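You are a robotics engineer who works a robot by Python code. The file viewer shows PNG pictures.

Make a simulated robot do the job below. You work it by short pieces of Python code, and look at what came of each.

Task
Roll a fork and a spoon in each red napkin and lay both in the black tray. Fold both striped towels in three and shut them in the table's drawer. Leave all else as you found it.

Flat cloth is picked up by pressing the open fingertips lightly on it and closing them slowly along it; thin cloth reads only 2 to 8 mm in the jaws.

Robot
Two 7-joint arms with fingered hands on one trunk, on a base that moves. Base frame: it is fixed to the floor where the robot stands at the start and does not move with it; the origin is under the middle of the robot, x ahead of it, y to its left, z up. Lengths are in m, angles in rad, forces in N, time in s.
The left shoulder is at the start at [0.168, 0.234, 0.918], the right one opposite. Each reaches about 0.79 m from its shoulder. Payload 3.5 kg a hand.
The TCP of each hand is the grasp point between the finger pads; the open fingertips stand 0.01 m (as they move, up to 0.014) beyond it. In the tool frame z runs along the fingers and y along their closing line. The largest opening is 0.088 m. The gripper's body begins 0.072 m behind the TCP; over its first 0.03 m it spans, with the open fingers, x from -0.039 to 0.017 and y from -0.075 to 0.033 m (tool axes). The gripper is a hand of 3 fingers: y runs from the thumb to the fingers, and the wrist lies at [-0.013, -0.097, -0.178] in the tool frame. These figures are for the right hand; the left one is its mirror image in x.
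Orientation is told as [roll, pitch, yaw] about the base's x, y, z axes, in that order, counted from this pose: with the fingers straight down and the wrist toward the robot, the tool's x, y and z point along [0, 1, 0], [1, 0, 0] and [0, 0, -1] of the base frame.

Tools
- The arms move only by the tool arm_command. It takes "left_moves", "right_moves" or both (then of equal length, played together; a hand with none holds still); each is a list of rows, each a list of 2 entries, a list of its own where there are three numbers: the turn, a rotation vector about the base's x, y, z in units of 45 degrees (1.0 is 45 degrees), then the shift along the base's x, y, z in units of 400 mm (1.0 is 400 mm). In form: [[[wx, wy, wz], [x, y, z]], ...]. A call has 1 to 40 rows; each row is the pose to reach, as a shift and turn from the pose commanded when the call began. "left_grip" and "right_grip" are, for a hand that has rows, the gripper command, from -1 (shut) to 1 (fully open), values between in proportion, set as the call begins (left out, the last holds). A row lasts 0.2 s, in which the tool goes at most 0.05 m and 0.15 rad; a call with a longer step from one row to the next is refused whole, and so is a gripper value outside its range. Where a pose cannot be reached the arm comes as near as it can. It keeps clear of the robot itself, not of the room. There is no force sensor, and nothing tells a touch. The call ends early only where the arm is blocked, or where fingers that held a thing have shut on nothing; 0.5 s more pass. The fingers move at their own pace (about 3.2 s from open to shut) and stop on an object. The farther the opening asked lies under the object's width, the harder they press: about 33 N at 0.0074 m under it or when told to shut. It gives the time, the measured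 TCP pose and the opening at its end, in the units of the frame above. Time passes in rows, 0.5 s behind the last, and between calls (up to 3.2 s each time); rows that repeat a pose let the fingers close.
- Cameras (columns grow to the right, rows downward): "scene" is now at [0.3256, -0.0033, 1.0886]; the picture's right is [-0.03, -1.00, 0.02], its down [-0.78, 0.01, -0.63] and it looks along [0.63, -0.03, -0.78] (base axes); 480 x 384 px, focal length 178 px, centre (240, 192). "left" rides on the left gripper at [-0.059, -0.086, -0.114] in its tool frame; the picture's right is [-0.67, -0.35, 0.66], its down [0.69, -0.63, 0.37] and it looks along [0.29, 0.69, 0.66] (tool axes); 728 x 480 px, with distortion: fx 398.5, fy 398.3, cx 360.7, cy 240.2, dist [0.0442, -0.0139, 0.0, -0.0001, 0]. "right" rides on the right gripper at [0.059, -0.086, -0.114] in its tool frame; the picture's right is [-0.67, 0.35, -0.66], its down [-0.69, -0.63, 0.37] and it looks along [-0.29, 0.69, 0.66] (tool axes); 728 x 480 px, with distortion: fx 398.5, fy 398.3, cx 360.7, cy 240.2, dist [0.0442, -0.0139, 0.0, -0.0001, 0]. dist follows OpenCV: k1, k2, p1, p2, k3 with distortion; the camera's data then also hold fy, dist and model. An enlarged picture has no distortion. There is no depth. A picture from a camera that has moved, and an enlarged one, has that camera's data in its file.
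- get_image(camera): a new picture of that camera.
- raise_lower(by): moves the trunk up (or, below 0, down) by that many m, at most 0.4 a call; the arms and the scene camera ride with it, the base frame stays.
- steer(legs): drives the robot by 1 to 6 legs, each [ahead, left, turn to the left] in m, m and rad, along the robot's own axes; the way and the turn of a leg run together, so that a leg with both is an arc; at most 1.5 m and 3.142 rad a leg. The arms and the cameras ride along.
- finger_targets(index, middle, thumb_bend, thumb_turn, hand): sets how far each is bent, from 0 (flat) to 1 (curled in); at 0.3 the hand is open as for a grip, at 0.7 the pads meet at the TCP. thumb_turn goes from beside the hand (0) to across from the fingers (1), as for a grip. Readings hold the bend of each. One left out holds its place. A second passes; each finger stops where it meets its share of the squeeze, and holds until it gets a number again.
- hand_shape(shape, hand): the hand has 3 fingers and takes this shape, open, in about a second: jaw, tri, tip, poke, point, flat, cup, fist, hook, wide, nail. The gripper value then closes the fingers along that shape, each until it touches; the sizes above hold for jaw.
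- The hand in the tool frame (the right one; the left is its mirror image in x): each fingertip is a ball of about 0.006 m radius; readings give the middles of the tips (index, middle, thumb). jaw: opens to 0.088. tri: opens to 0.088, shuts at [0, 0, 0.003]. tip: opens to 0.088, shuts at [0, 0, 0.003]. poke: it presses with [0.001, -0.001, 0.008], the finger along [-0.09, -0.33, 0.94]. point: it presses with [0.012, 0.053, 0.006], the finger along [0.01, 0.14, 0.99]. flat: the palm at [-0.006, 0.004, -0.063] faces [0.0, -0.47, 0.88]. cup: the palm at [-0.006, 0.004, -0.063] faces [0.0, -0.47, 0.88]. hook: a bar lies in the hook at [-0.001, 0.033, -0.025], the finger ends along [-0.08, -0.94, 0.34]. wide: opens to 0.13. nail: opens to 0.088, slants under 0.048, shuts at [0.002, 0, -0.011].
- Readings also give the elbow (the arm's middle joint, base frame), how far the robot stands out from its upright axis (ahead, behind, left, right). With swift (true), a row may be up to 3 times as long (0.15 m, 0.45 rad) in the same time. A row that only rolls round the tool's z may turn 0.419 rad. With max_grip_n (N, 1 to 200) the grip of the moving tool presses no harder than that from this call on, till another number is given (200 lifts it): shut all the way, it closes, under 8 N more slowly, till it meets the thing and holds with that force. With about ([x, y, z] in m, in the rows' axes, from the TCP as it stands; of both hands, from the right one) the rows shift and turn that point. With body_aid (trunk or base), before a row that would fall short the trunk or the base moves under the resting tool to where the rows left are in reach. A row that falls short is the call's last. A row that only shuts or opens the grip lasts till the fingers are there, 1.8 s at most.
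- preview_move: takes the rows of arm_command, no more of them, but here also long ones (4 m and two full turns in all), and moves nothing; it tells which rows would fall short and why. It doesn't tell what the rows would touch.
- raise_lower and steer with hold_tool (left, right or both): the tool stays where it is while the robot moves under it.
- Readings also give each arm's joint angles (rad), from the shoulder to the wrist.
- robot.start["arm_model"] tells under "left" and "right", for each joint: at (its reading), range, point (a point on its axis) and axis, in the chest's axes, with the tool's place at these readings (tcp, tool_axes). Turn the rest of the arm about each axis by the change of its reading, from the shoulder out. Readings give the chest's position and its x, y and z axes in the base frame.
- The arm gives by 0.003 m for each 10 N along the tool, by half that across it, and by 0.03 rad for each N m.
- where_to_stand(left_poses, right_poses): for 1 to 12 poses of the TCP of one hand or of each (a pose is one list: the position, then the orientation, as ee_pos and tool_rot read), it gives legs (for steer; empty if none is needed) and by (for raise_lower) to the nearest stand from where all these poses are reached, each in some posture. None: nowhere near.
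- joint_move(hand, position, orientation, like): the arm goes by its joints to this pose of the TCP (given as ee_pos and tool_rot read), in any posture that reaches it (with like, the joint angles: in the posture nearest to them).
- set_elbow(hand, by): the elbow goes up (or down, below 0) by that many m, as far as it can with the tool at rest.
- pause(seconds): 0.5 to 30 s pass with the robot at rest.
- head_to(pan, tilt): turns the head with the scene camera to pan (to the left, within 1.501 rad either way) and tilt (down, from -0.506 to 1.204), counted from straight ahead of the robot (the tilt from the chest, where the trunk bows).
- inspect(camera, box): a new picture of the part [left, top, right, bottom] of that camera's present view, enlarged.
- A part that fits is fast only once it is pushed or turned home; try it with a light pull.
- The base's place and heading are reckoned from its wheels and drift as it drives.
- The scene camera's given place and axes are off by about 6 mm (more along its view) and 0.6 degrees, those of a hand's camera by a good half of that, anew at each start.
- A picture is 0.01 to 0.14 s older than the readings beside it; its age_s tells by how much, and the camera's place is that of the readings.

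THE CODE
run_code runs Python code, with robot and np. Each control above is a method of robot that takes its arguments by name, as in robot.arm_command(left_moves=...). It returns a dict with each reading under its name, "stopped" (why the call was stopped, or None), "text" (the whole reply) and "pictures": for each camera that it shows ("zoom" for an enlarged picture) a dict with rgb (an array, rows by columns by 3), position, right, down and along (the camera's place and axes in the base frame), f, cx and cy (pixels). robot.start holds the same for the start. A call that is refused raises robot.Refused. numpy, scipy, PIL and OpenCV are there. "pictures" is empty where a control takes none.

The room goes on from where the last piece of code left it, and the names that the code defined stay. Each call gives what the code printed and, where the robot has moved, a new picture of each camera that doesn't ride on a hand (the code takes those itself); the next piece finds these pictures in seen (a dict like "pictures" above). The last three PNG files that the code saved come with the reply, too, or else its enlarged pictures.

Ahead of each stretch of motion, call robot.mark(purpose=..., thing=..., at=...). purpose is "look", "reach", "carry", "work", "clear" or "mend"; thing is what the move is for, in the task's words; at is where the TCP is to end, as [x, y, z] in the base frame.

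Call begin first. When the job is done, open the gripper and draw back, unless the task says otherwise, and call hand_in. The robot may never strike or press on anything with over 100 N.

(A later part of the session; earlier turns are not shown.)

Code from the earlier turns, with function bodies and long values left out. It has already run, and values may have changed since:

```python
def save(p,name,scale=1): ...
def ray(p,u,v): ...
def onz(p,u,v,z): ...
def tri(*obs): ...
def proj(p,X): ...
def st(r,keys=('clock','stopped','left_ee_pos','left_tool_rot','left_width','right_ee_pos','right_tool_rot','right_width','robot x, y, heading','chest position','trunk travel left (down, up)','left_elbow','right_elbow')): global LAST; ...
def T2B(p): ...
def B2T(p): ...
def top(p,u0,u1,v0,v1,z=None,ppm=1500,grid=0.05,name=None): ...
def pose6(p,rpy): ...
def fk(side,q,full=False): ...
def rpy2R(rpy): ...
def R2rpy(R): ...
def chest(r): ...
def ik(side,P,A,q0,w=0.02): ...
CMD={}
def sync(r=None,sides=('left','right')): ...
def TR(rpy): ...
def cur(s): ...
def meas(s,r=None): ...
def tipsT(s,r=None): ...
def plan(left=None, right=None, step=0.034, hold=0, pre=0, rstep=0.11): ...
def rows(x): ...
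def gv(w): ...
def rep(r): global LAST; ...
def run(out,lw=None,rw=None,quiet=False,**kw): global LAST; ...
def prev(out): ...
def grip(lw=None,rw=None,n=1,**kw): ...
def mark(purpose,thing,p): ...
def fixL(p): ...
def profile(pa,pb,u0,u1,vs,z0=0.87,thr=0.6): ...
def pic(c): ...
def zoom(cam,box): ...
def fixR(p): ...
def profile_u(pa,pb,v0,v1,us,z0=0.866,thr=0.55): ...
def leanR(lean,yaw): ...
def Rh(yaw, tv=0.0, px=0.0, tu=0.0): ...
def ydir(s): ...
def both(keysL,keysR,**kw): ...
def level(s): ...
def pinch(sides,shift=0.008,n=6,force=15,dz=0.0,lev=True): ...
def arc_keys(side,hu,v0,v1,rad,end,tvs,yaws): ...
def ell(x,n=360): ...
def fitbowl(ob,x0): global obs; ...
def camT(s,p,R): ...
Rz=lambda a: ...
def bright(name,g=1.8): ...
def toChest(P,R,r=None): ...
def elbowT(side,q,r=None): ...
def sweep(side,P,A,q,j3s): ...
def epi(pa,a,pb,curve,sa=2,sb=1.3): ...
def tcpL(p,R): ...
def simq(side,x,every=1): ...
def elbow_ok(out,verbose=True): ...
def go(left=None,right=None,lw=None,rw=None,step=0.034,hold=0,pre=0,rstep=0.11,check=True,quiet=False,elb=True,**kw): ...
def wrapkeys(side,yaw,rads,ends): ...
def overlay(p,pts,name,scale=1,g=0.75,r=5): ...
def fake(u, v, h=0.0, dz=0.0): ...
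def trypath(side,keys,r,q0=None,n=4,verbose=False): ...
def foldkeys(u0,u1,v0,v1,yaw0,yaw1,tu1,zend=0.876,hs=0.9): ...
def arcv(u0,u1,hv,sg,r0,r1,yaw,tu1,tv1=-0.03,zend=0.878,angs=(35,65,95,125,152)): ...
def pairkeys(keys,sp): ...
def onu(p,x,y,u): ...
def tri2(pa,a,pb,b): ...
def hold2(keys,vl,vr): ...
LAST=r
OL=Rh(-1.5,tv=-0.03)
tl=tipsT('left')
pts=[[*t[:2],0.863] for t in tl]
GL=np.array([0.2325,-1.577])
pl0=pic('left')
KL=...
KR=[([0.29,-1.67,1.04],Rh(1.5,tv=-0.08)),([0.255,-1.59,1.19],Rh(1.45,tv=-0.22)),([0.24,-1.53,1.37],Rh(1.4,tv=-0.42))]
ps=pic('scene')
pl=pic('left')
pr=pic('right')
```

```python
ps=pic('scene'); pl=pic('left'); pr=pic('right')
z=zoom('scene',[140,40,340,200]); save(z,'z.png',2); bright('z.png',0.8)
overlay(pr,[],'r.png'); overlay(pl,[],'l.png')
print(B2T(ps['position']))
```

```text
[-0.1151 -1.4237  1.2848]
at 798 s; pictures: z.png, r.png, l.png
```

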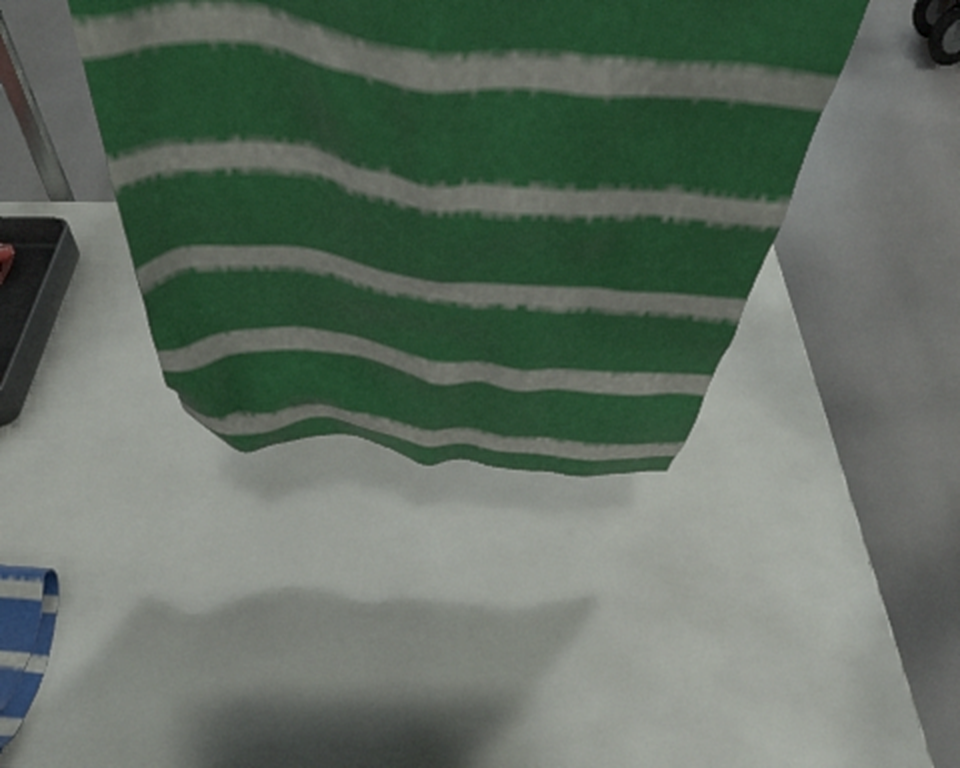

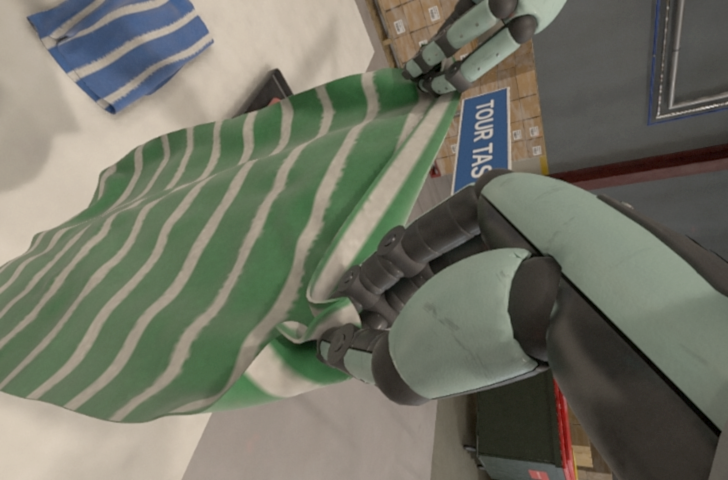

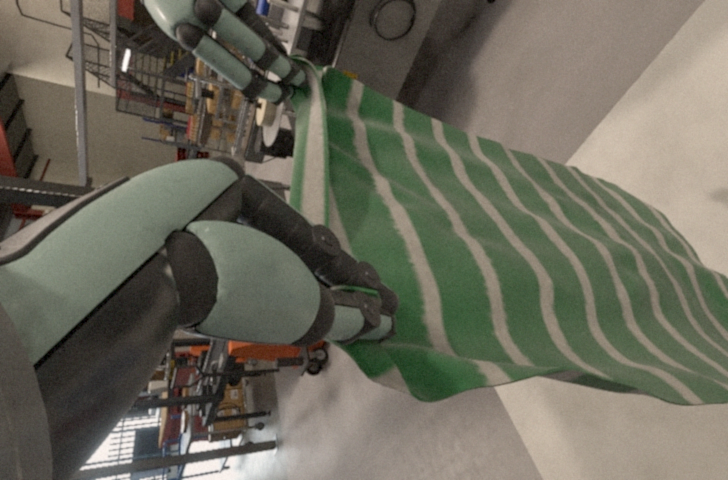

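```python
for q in [(668,470),(583,476),(500,467),(340,434),(247,452),(180,400)]:
    print(q,onu(z,q[0]/2,q[1]/2,0.245))
for q in [(500,443),(500,376),(500,298),(500,200),(500,72)]:
    print('stripe',onu(z,q[0]/2,q[1]/2,0.245))
print(tri2(z,(247/2,452/2),pr,(88,207)), tri2(z,(430/2,465/2),pr,(35,237)))
```

```text
(668, 470) [ 0.245  -1.5271  0.9474]
(583, 476) [ 0.245  -1.4807  0.943 ]
(500, 467) [ 0.245  -1.4343  0.9495]
(340, 434) [ 0.245  -1.3495  0.9721]
(247, 452) [ 0.245  -1.2976  0.9599]
(180, 400) [ 0.245  -1.2717  0.9936]
stripe [ 0.245  -1.434   0.9662]
stripe [ 0.245  -1.4331  1.0078]
stripe [ 0.245  -1.4323  1.0487]
stripe [ 0.245  -1.4315  1.0912]
stripe [ 0.245  -1.4305  1.1358]
(array([ 0.301 , -1.2945,  0.8964]), np.float64(0.04102951077447385)) (array([ 0.2711, -1.3961,  0.9247]), np.float64(0.005349673073791324))
at 798 s; pictures: none, as the robot has not moved
```

```python
VL,VR=-1.33,-1.53
mark('work','striped towel',[0.125,VR,0.878])
KL,KR=hold2([(0.295,1.34,-1.45,1.4,-0.5),(0.262,1.305,-1.45,1.4,-0.43),(0.197,1.268,-1.45,1.4,-0.33),(0.135,1.205,-1.45,1.4,-0.2),(0.085,1.145,-1.45,1.4,-0.1)],VL,VR)
go(left=KL,right=KR,step=0.016)
ps=pic('scene'); pl=pic('left'); pr=pic('right')
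save(ps,'s.png',2); overlay(pl,[],'l.png'); overlay(pr,[],'r.png')
```

```text
23 rows: every row is in reach
left elbow clearance 0.298 at [-0.014 -0.975  1.224] end q [ 1.88  1.33 -0.93  2.12  2.55 -1.42  0.27] min|j6| 1.42
right elbow clearance 0.308 at [-0.033 -1.883  1.232] end q [ 1.93  1.41 -1.    2.14  2.56 -1.37  0.26] min|j6| 1.37
t 803.3 stopped None 
  left: [ 0.0858 -1.331   1.1454] [ 0.103 -0.01  -1.45 ] w=0.0 err=[ 0.9566 -0.9314  0.4   ] 
  right: [ 0.0846 -1.5313  1.1445] [-0.096 -0.021  1.4  ] w=0.0004 err=[-0.2928 -1.3525 -0.5   ]
  NOTE ["left joints allow a turn about the tool's z of: [0.524, -2.443]", "right joints allow a turn about the tool's z of: [2.269, -0.524]"]
  elbows [-0.017 -0.975  1.229] [-0.034 -1.885  1.231]
at 804 s; pictures: scene, s.png, l.png, r.png
```

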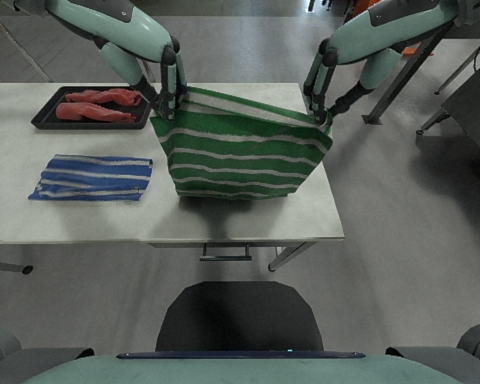

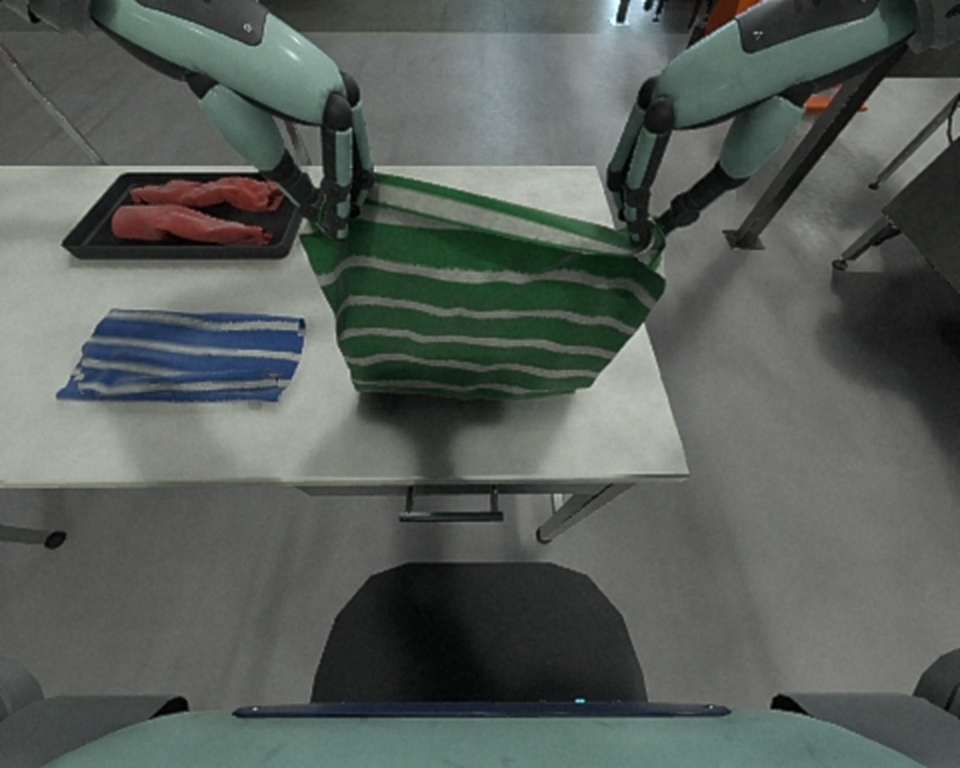

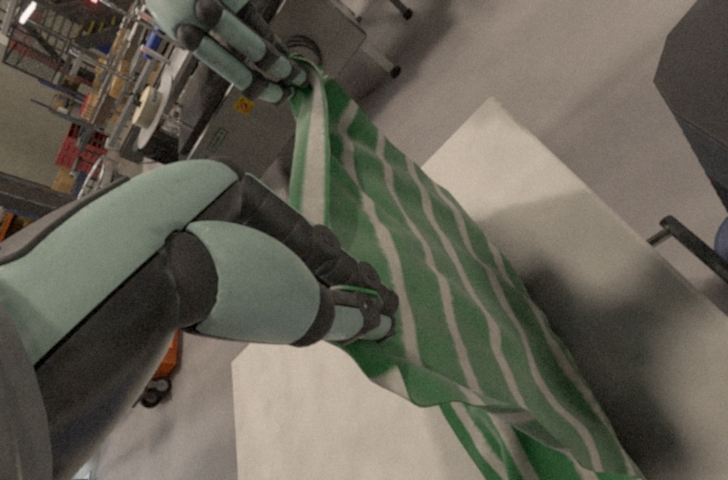

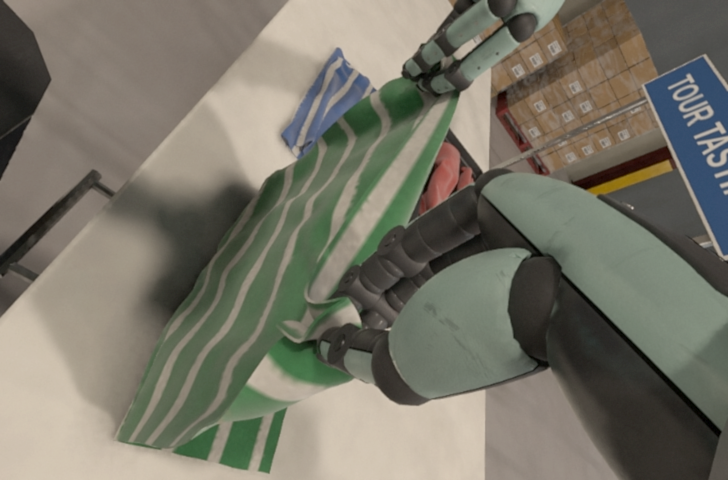

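```python
print(B2T(onz(pr,270,472,0.863)),B2T(onz(pr,117,440,0.87)),B2T(onz(pl,441,405,0.863)),B2T(onz(pl,485,478,0.863)))
KL,KR=hold2([(0.125,1.122,-1.45,1.4,-0.07),(0.18,1.078,-1.45,1.42,-0.04),(0.225,1.028,-1.45,1.45,0.0),(0.252,0.99,-1.45,1.5,0.0)],VL,VR)
go(left=KL,right=KR,step=0.016)
ps=pic('scene'); pl=pic('left'); pr=pic('right')
z=zoom('scene',[140,90,340,250]); save(z,'z.png',2); overlay(pr,[],'r.png')
top(z,0.05,0.33,-1.60,-1.22,z=0.865,ppm=2500,grid=0.02,name='t.png'); bright('t.png',0.75)
```

```text
[ 0.2696 -1.5397  0.863 ] [ 0.1181 -1.562   0.87  ] [ 0.2525 -1.3873  0.863 ] [ 0.2377 -1.3113  0.863 ]
15 rows: every row is in reach
left elbow clearance 0.2 at [ 0.056 -1.028  1.126] end q [ 1.56  0.99 -1.07  1.56  2.34 -1.37 -0.2 ] min|j6| 1.37
right elbow clearance 0.204 at [ 0.053 -1.825  1.13 ] end q [ 1.56  1.02 -1.09  1.54  2.4  -1.4  -0.29] min|j6| 1.37
t 807.5 stopped None 
  left: [ 0.2527 -1.3308  0.9902] [ 0.004  0.003 -1.452] w=0.0 err=[ 0.7596 -0.6941  0.2   ] 
  right: [ 0.2521 -1.5312  0.9894] [ 0.    -0.005  1.499] w=0.0004 err=[ 0.2103 -1.2152 -0.6   ]
  NOTE ["left joints allow a turn about the tool's z of: [0.873, -2.967]", "right joints allow a turn about the tool's z of: [2.967, -0.698]"]
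  elbows [ 0.055 -1.025  1.13 ] [ 0.051 -1.831  1.136]
at 808 s; pictures: scene, z.png, r.png, t.png
```

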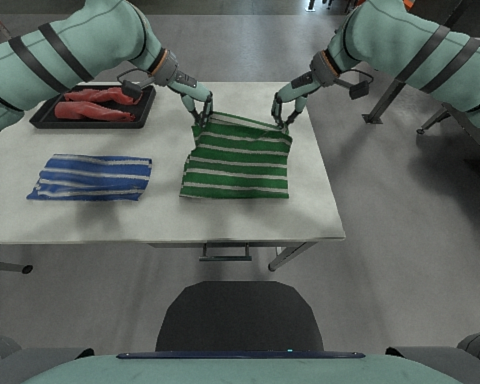

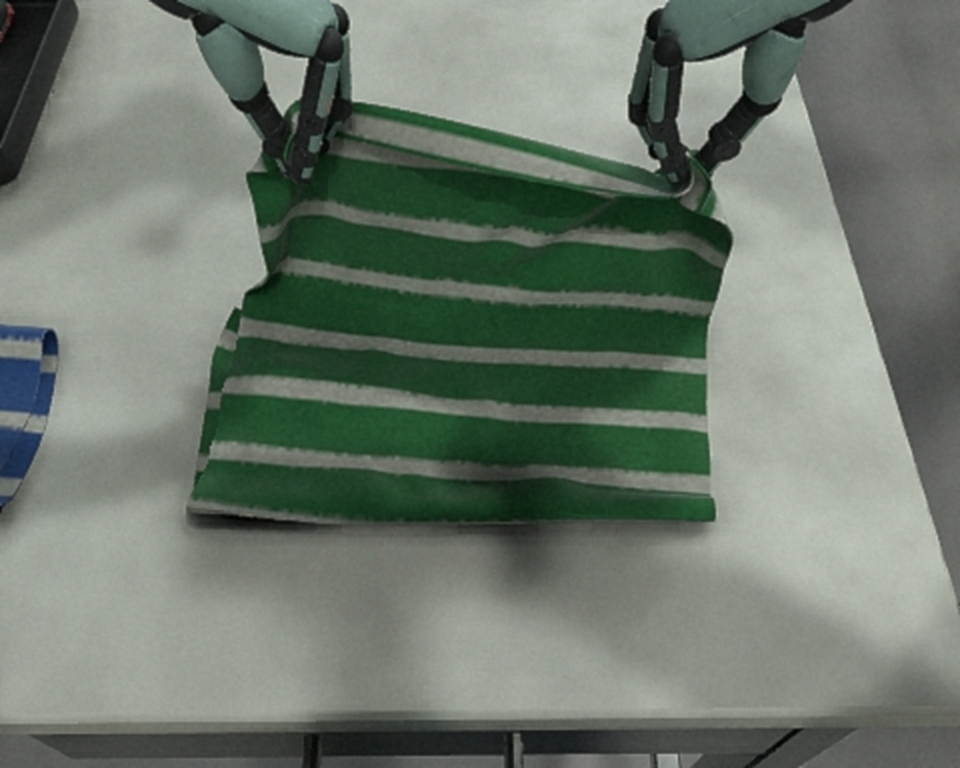

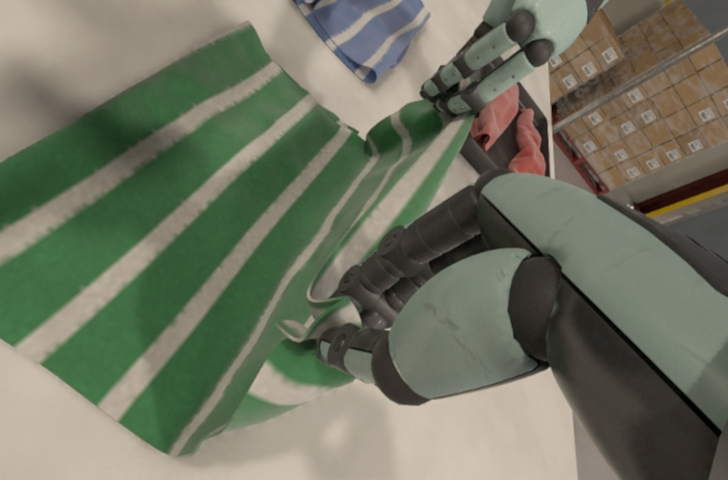

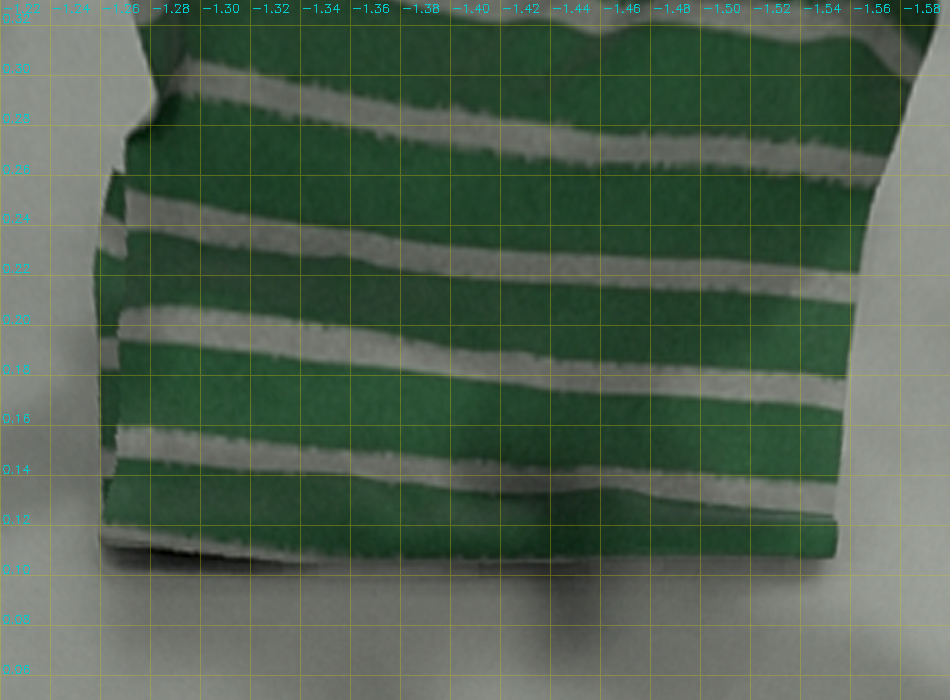

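```python
KL=[([0.235,VL,0.963],Rh(-1.7,tv=-0.03)),([0.195,VL+0.002,0.93],Rh(-2.0,tv=-0.1)),([0.160,VL+0.006,0.90],Rh(-2.25,tv=-0.17)),([0.142,VL+0.008,0.881],Rh(-2.4,tv=-0.2))]
KR=[([0.232,VR,0.967],Rh(1.5,tv=-0.02)),([0.188,VR,0.935],Rh(1.52,tv=-0.05)),([0.148,VR,0.903],Rh(1.55,tv=-0.08)),([0.126,VR,0.881],Rh(1.57,tv=-0.1))]
go(left=KL,right=KR,step=0.016)
ps=pic('scene'); pl=pic('left'); pr=pic('right')
z=zoom('scene',[155,120,315,240]); save(z,'z.png',2); overlay(pl,[],'l.png'); overlay(pr,[],'r.png')
```

```text
11 rows: every row is in reach
left elbow clearance 0.135 at [ 0.046 -1.015  1.061] end q [ 1.32  0.96 -1.05  1.88  2.35 -1.61 -0.84] min|j6| 1.4
right elbow clearance 0.164 at [ 0.002 -1.886  1.09 ] end q [ 1.29  1.22 -1.15  2.17  1.88 -0.98 -0.17] min|j6| 0.98
t 811.0 stopped None 
  left: [ 0.1427 -1.3227  0.8813] [ 0.136  0.148 -2.391] w=0.0 err=[ 0.751  -0.6191  0.3   ] 
  right: [ 0.1264 -1.5312  0.8803] [-0.099 -0.005  1.569] w=0.0004 err=[ 0.578  -1.1571 -0.7   ]
  NOTE ["left joints allow a turn about the tool's z of: [3.491, -2.618]", "right joints allow a turn about the tool's z of: [1.745, -4.189]"]
  elbows [ 0.044 -1.014  1.061] [-0.001 -1.889  1.09 ]
at 812 s; pictures: scene, z.png, l.png, r.png
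```

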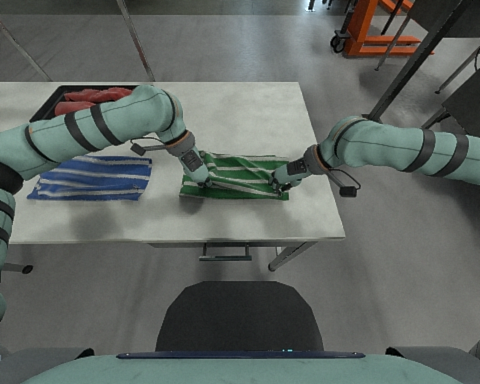

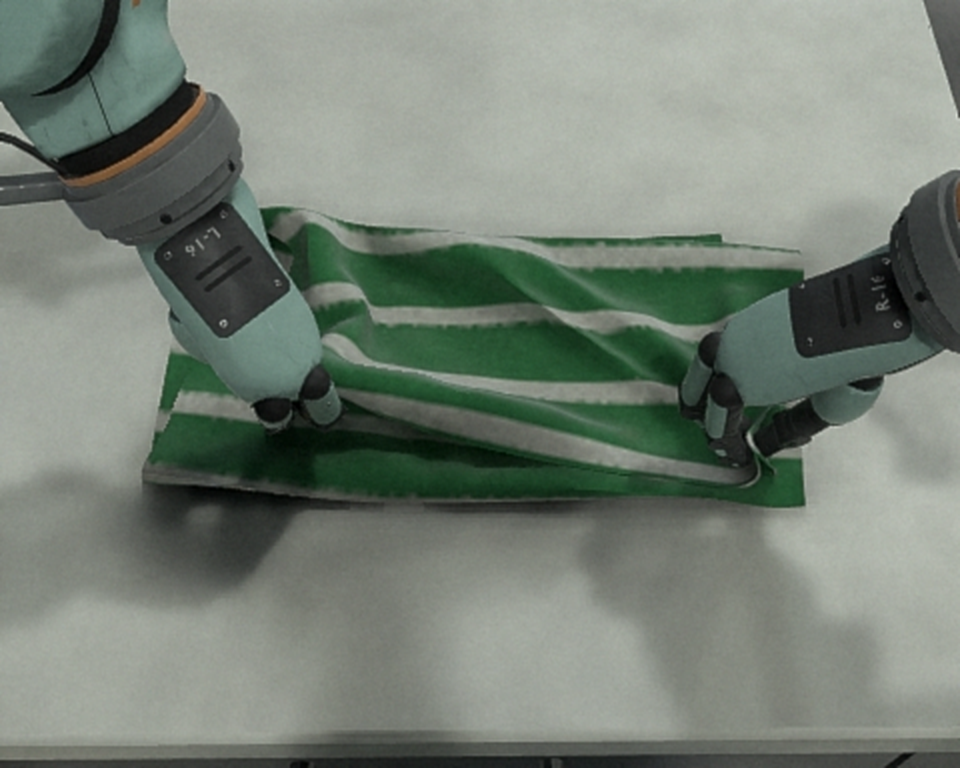

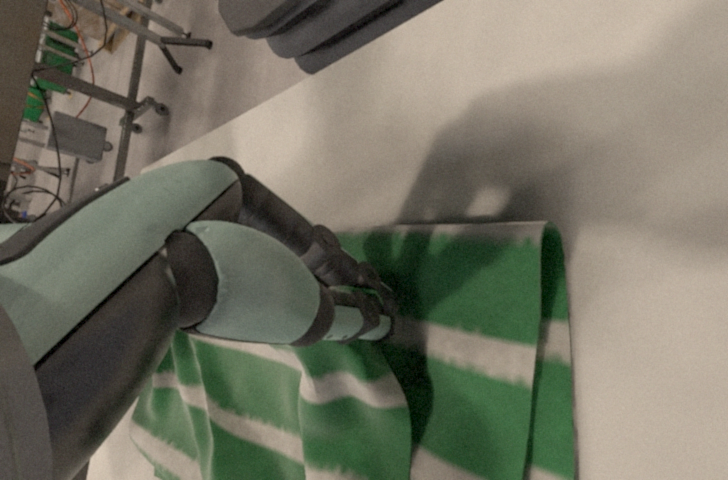

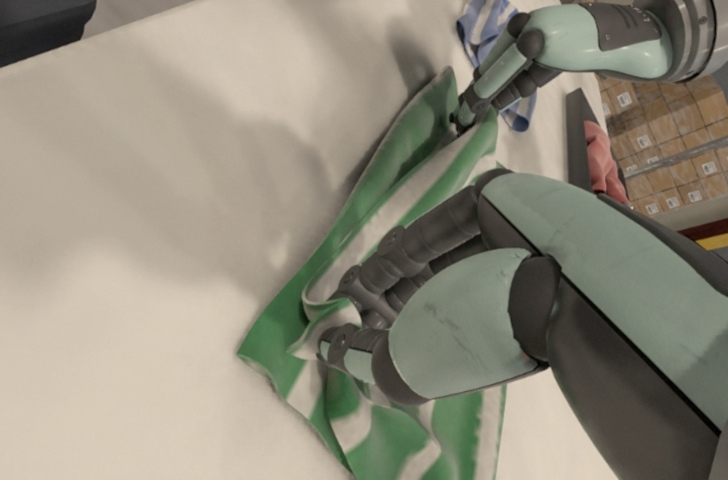

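```python
grip(rw=0.03,n=4)
go(left=[([0.128,-1.308,0.888],Rh(-2.35,tv=-0.22)),([0.116,-1.292,0.881],Rh(-2.3,tv=-0.25))],step=0.012,quiet=True)
grip(lw=0.03,n=4)
mark('clear','striped towel',[0.1,-1.56,0.95])
go(left=[([0.110,-1.288,0.908],Rh(-2.25,tv=-0.22)),([0.11,-1.25,0.955],Rh(-1.7,tv=-0.05))],right=[([0.124,-1.533,0.908],Rh(1.57,tv=-0.1)),([0.11,-1.58,0.955],Rh(1.45,tv=-0.03))],step=0.03,quiet=True)
ps=pic('scene'); pl=pic('left'); pr=pic('right')
z=zoom('scene',[155,120,315,240]); save(z,'z.png',2); overlay(pl,[],'l.png'); overlay(pr,[],'r.png')
```

```text
t 816.8 stopped None 
  left: [ 0.1427 -1.3227  0.8813] [ 0.136  0.148 -2.391] w=0.0 err=[ 0.751  -0.6191  0.3   ] 
  right: [ 0.1265 -1.5311  0.8802] [-0.099 -0.005  1.571] w=0.0304 err=[ 0.578  -1.0571 -0.8   ]
  NOTE ["right joints allow a turn about the tool's z of: [1.745, -4.189]"]
4 rows: every row is in reach
t 820.5 stopped None 
  left: [ 0.1163 -1.2931  0.8815] [ 0.19   0.168 -2.281] w=0.0293 err=[ 0.4217 -1.0376  0.5   ] 
  right: [ 0.1265 -1.5309  0.8802] [-0.099 -0.005  1.569] w=0.0304 err=[ 0.578  -0.8571 -0.8   ]
  NOTE ["left joints allow a turn about the tool's z of: [3.491, -1.396]"]
7 rows: every row is in reach
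at 822 s; pictures: scene, z.png, l.png, r.png
```

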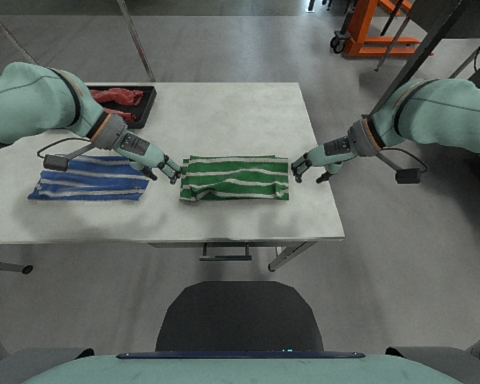

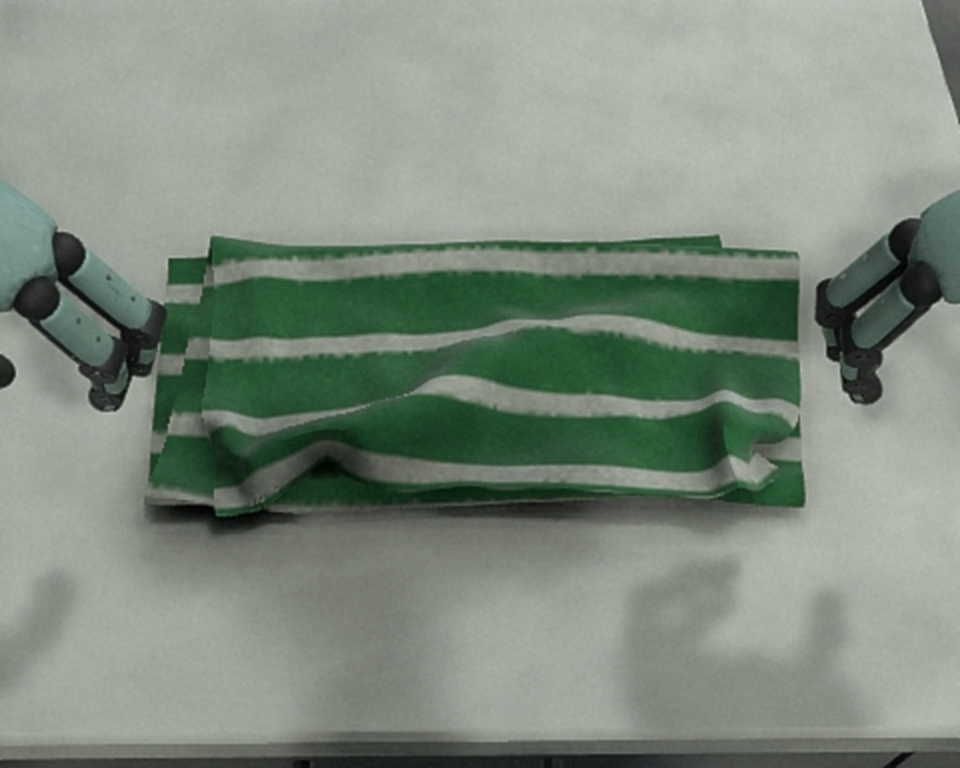

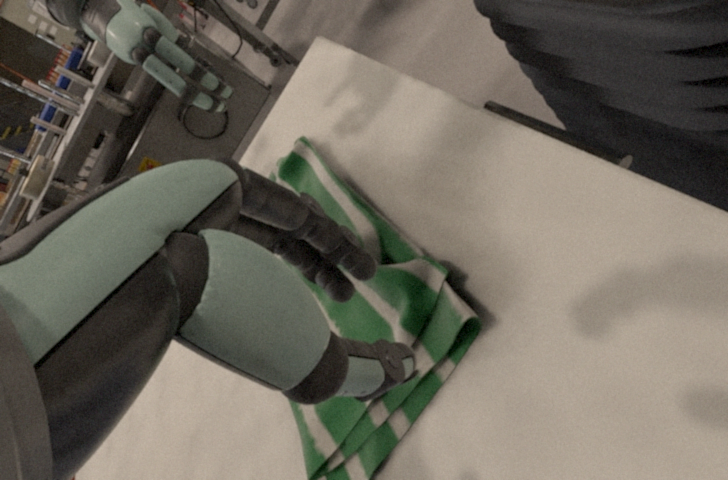

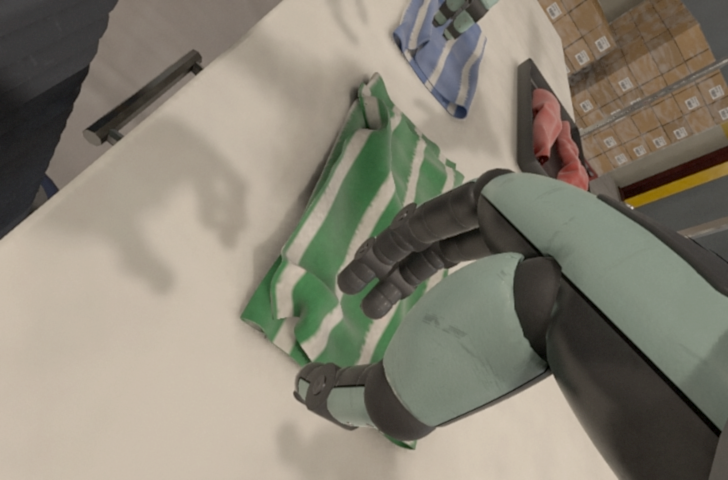

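```python
zs=zoom('scene',[180,225,280,285]); save(zs,'zs.png',2); bright('zs.png',0.7)
zr=zoom('right',[60,20,240,170]); save(zr,'zr.png',1); bright('zr.png',0.7)
zl=zoom('left',[460,70,660,200]); save(zl,'zl.png',1); bright('zl.png',0.7)
```

```text
at 822 s; pictures: zs.png, zr.png, zl.png
```

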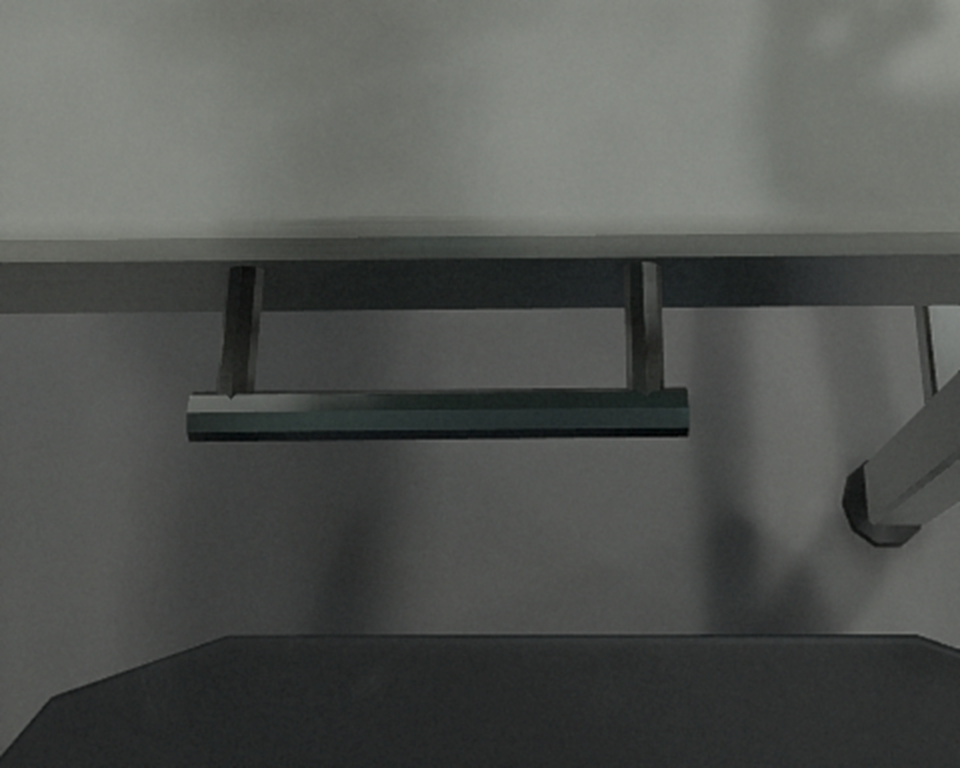

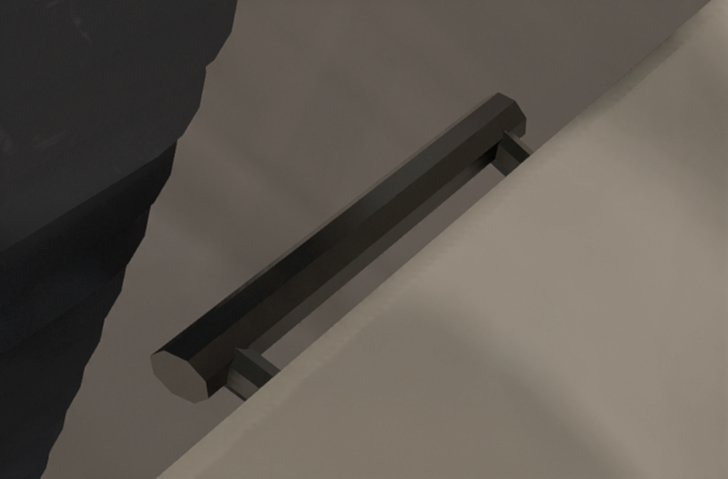

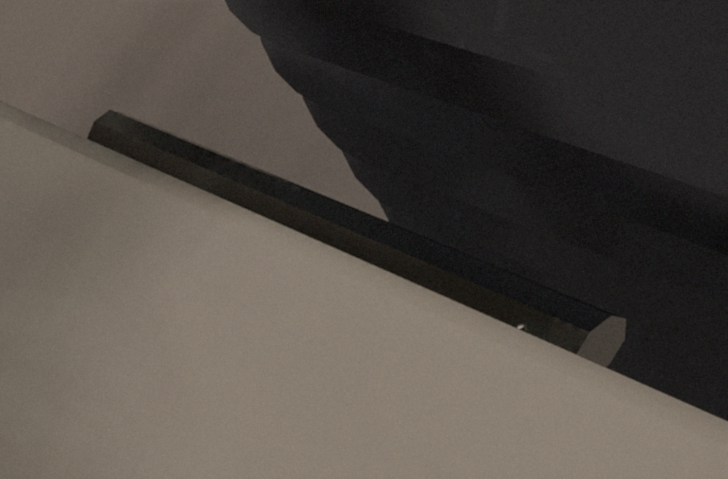

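```python
print('right end',tri2(zs,(689/2,412/2),zr,(179,376)), tri2(zl,(104,131),zr,(179,376)))
print('left end',tri2(zs,(188/2,417/2),zl,(603,344)), tri2(zr,(510,113),zl,(603,344)), tri2(zs,(188/2,417/2),zr,(510,113)))
for zz in (0.76,0.775):
    print(zz,'post base',B2T(onz(zs,246/2,268/2,zz)),B2T(onz(zs,643/2,264/2,zz)),'bar edges',B2T(onz(zs,440/2,391/2,zz)),B2T(onz(zs,440/2,439/2,zz)))
print('front bottom edge',[onu(zs,440/2,309/2,u) for u in (0.01,0.02,0.03)])
print('table edge',B2T(onz(zs,440/2,237/2,0.858)))
for zz in (0.5,0.6,0.7): print('knee',B2T(onz(zs,500/2,636/2,zz)))
```

```text
right end (array([-0.0274, -1.4576,  0.7577]), np.float64(0.003685420574787074)) (array([-0.0288, -1.4632,  0.7651]), np.float64(0.0029312433959879456))
left end (array([-0.0298, -1.3126,  0.7714]), np.float64(0.00031650495878601814)) (array([-0.0303, -1.3158,  0.7649]), np.float64(0.002867706807597139)) (array([-0.0288, -1.3109,  0.7607]), np.float64(0.0021949416861334926))
0.76 post base [ 0.0155 -1.3229  0.76  ] [ 0.0168 -1.4439  0.76  ] bar edges [-0.0204 -1.3835  0.76  ] [-0.0337 -1.3841  0.76  ]
0.775 post base [ 0.0117 -1.3258  0.775 ] [ 0.013  -1.4433  0.775 ] bar edges [-0.0231 -1.3847  0.775 ] [-0.0361 -1.3852  0.775 ]
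front bottom edge [array([ 0.01  , -1.3803,  0.7305]), array([ 0.02  , -1.3768,  0.6867]), array([ 0.03  , -1.3734,  0.6428])]
table edge [-0.0014 -1.3895  0.858 ]
knee [-0.0692 -1.3923  0.5   ]
knee [-0.0752 -1.3963  0.6   ]
knee [-0.0813 -1.4003  0.7   ]
at 822 s; pictures: none, as the robot has not moved
```

```python
HB=np.array([-0.029,-1.388,0.765])
def hpose(D,pitch,depth=0.006,back=0.0):
    zt=np.array([np.sin(pitch),0,-np.cos(pitch)])
    return (HB+[-D,0,0]+zt*(depth-back),Rh(0.0,tv=-pitch))
for (bu,bv) in [(-0.72,-1.27),(-0.70,-1.2)]:
    r=fake(bu,bv); print('STAND',bu,bv)
    p0=cur('right')[0]+[bu+0.29,bv+1.424,0]
    trypath('right',[(p0,CMD['right'][1]),((p0+hpose(0,0.6,back=0.07)[0])/2+[0,0,0.03],Rh(0.6,tv=-0.3)),hpose(0,0.6,back=0.06),hpose(0,0.6),hpose(0.14,0.5),hpose(0.28,0.35)],r,verbose=True)
```

```text
STAND -0.72 -1.27
   right [-0.32  -1.426  0.955] err 0.000 0.00 elb [-0.48 -1.77  1.14] margin 0.27 j4 [ 1.35  1.47 -1.04  2.24  2.2  -1.07 -0.16]
   right [-0.193 -1.407  0.916] err 0.000 0.00 elb [-0.44 -1.73  1.06] margin 0.33 j4 [ 1.16  1.17 -0.98  2.19  1.01 -1.17  1.11]
   right [-0.059 -1.388  0.81 ] err 0.000 0.00 elb [-0.42 -1.62  0.92] margin 0.94 j4 [ 0.93  0.62 -0.93  1.57  0.07 -1.18  1.7 ]
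   right [-0.026 -1.388  0.76 ] err 0.000 0.00 elb [-0.41 -1.59  0.92] margin 0.92 j2 [ 0.98  0.52 -1.    1.27 -0.09 -0.97  1.78]
   right [-0.166 -1.388  0.76 ] err 0.000 0.00 elb [-0.48 -1.65  0.88] margin 0.64 j4 [ 0.69  0.65 -0.94  1.87  0.06 -1.39  1.75]
   right [-0.307 -1.388  0.759] err 0.000 0.00 elb [-0.56 -1.67  0.85] margin 0.23 j4 [ 0.41  0.66 -0.95  2.29  0.15 -1.74  1.75]
STAND -0.7 -1.2
   right [-0.3   -1.356  0.955] err 0.000 0.00 elb [-0.46 -1.7   1.14] margin 0.27 j4 [ 1.35  1.47 -1.04  2.24  2.2  -1.07 -0.16]
   right [-0.183 -1.372  0.916] err 0.000 0.00 elb [-0.45 -1.69  1.08] margin 0.28 j4 [ 1.09  1.3  -0.94  2.23  1.02 -1.06  1.05]
   right [-0.059 -1.388  0.81 ] err 0.000 0.00 elb [-0.44 -1.61  0.92] margin 0.80 j4 [ 0.78  0.78 -0.82  1.71  0.06 -1.08  1.62]
   right [-0.026 -1.388  0.76 ] err 0.000 0.00 elb [-0.42 -1.58  0.91] margin 1.07 j2 [ 0.82  0.67 -0.87  1.43 -0.11 -0.88  1.68]
   right [-0.166 -1.388  0.76 ] err 0.000 0.00 elb [-0.51 -1.63  0.9 ] margin 0.52 j4 [ 0.52  0.82 -0.82  1.99  0.03 -1.24  1.68]
   right [-0.307 -1.388  0.759] err 0.000 0.00 elb [-0.59 -1.66  0.89] margin 0.11 j4 [ 0.23  0.89 -0.83  2.4   0.1  -1.53  1.71]
at 822 s; pictures: none, as the robot has not moved
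```

```python
mark('reach','drawer',hpose(0,0.6)[0])
r=robot.steer(legs=[[-0.43,0.15,0.0]]); LAST=r; sync(); print(r['stopped'],r['robot x, y, heading'],B2T([*r['robot x, y, heading'][:2],0]))
p0=cur('right')[0]; print(p0,cur('left')[0])
ps0=pic('scene'); save(zoom('scene',[190,110,400,250]),'z.png',2); bright('z.png',0.75)
go(right=[((p0+hpose(0,0.6,back=0.07)[0])/2+[0,0,0.02],Rh(0.6,tv=-0.3)),hpose(0,0.6,back=0.055)],rw=0.04,step=0.04)
pr=pic('right'); overlay(pr,[HB,HB+[0,0.0735,0],HB+[0,-0.0735,0]],'r.png')
```

```text
None [-0.101, 0.0097, 0.115] [-0.7136 -1.2753  0.    ]
[-0.3164 -1.4361  0.9549] [-0.3146 -1.1059  0.9561]
15 rows: every row is in reach
right elbow clearance 0.353 at [-0.413 -1.626  0.925] end q [ 0.94  0.6  -0.96  1.56  0.06 -1.19  1.73] min|j6| 0.93
t 828.9 stopped None 
  left: [-0.3138 -1.1058  0.9556] [ 0.049  0.005 -1.707] w=0.0293 err=[ 0.8  0.2 -0.5] 
  right: [-0.0558 -1.388   0.8043] [-0.005 -0.6    0.005] w=0.0394 err=[ 0.833   0.1414 -1.1414]
  NOTE ["right joints allow a turn about the tool's z of: [1.92, -5.76]"]
  elbows [-0.471 -0.781  1.127] [-0.407 -1.633  0.935]
at 829 s; pictures: scene, z.png, r.png
```

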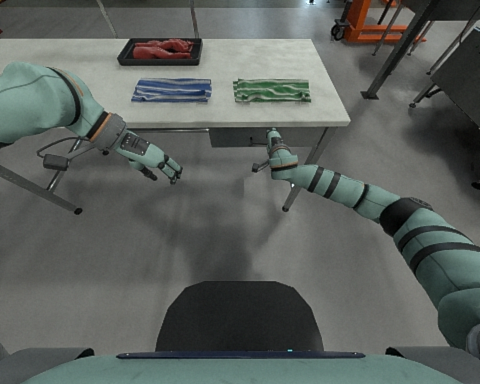

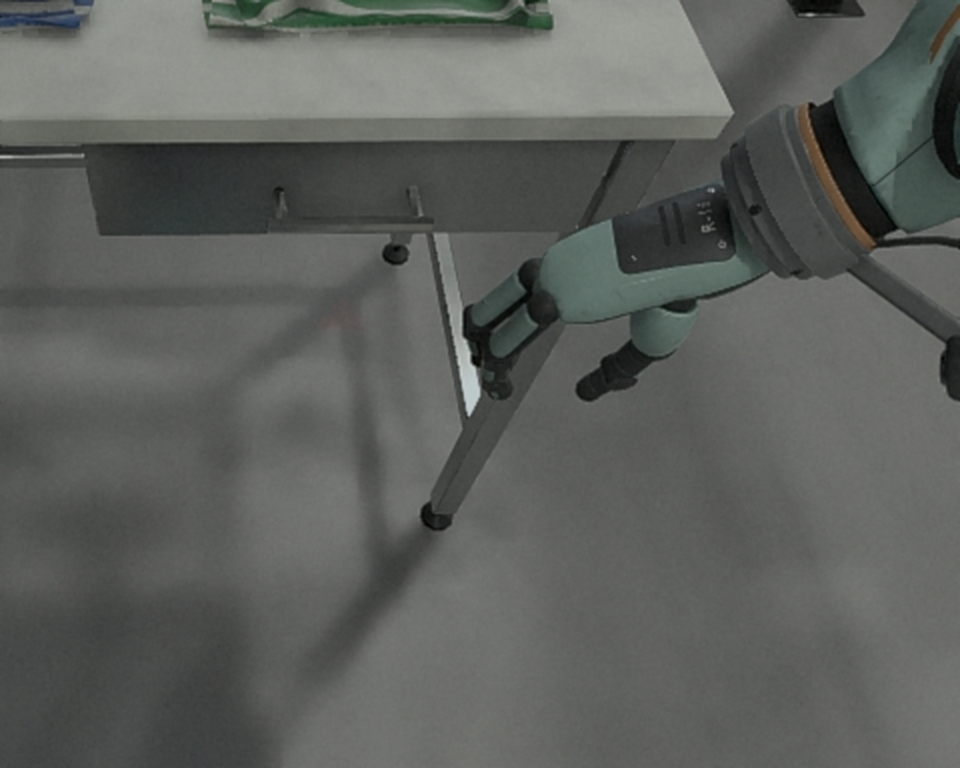

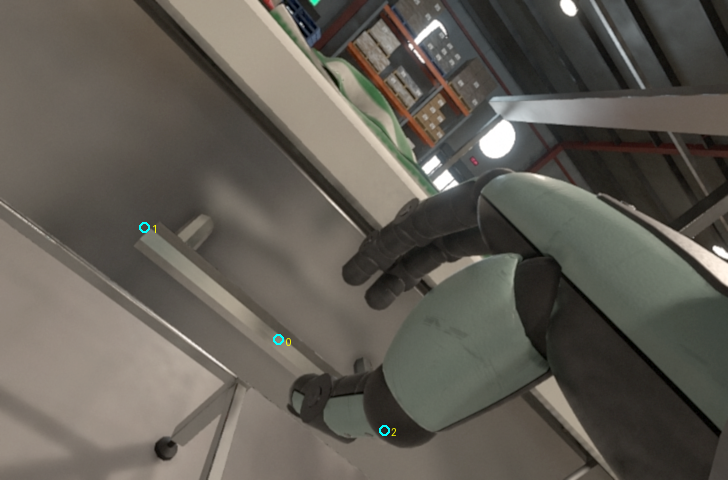

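```python
go(right=[hpose(0,0.6,depth=0.007)],step=0.02,quiet=True)
grip(rw=0.0,n=6,max_grip_n=25)
print(tipsT('right'))
pr=pic('right'); overlay(pr,[HB],'r0.png')
mark('work','drawer',hpose(0.28,0.4)[0])
go(right=[hpose(0.06,0.58,depth=0.007)],step=0.015)
pr=pic('right'); overlay(pr,[HB+[-0.06,0,0]],'r.png')
```

```text
3 rows: every row is in reach
t 832.6 stopped None 
  left: [-0.313  -1.1054  0.9554] [ 0.049  0.005 -1.707] w=0.0293 err=[ 1.5  0.7 -0.7] 
  right: [-0.0234 -1.3872  0.7558] [-0.005 -0.597  0.009] w=0.0 err=[ 1.5219  1.0131 -3.4227]
  NOTE ["right joints allow a turn about the tool's z of: [1.745, -2.269]"]
[[-0.0173 -1.3836  0.7568]
 [-0.0212 -1.3988  0.7545]
 [-0.0246 -1.387   0.7554]]
5 rows: every row is in reach
right elbow clearance 0.342 at [-0.402 -1.606  0.923] end q [ 0.88  0.6  -1.03  1.57 -0.03 -1.2   1.83] min|j6| 1.04
t 834.3 stopped None 
  left: [-0.3129 -1.1057  0.9553] [ 0.049  0.005 -1.707] w=0.0293 err=[ 1.6  0.4 -0.8] 
  right: [-0.0832 -1.3878  0.7561] [ 0.    -0.576  0.004] w=0.0 err=[ 1.9411  0.4112 -3.0448]
  NOTE ["right joints allow a turn about the tool's z of: [1.745, -5.76]"]
  elbows [-0.471 -0.781  1.127] [-0.428 -1.632  0.909]
at 834 s; pictures: scene, r0.png, r.png
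```

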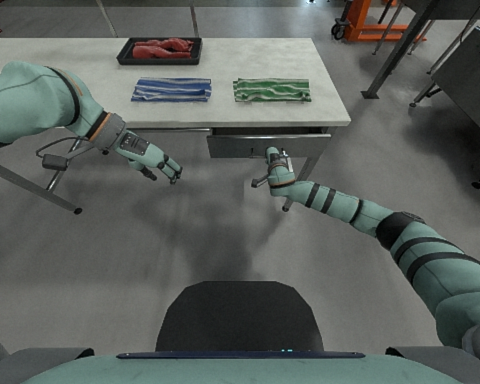

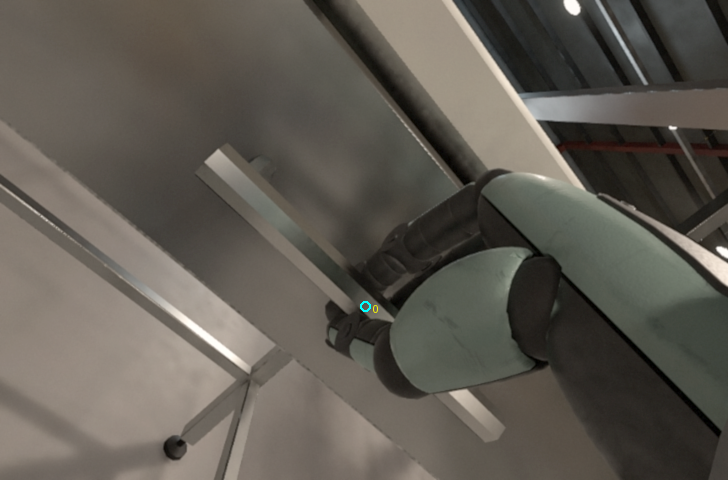

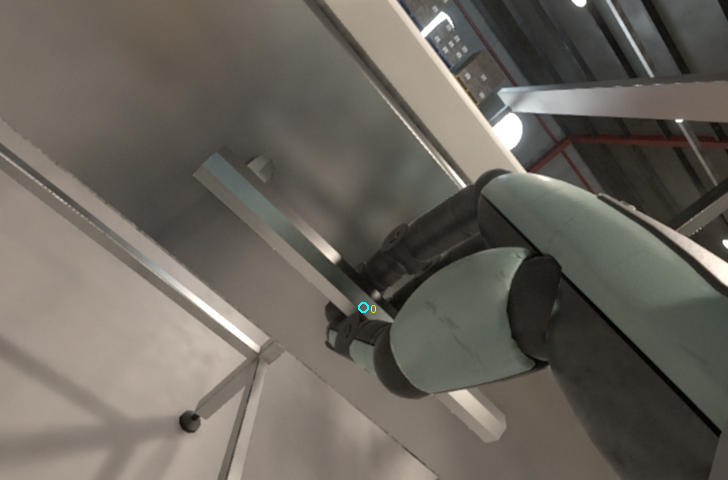

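```python
go(right=[hpose(0.14,0.5,depth=0.0105),hpose(0.22,0.42,depth=0.0105)],step=0.022)
ps=pic('scene'); pl=pic('left')
save(zoom('scene',[180,100,360,244]),'z.png',2); bright('z.png',0.7); overlay(pl,[],'l.png')
```

```text
8 rows: every row is in reach
right elbow clearance 0.371 at [-0.434 -1.636  0.905] end q [ 0.57  0.67 -1.01  2.12  0.13 -1.63  1.82] min|j6| 1.24
t 836.3 stopped None 
  left: [-0.3134 -1.1063  0.9554] [ 0.049  0.005 -1.707] w=0.0293 err=[ 1.2 -0.3 -0.7] 
  right: [-0.2438 -1.3901  0.7542] [ 0.    -0.417 -0.   ] w=0.0 err=[ 1.1419 -1.9804 -1.2126]
  NOTE ["right joints allow a turn about the tool's z of: [1.222, -4.014]"]
  elbows [-0.47  -0.781  1.127] [-0.507 -1.672  0.874]
at 836 s; pictures: scene, z.png, l.png
```

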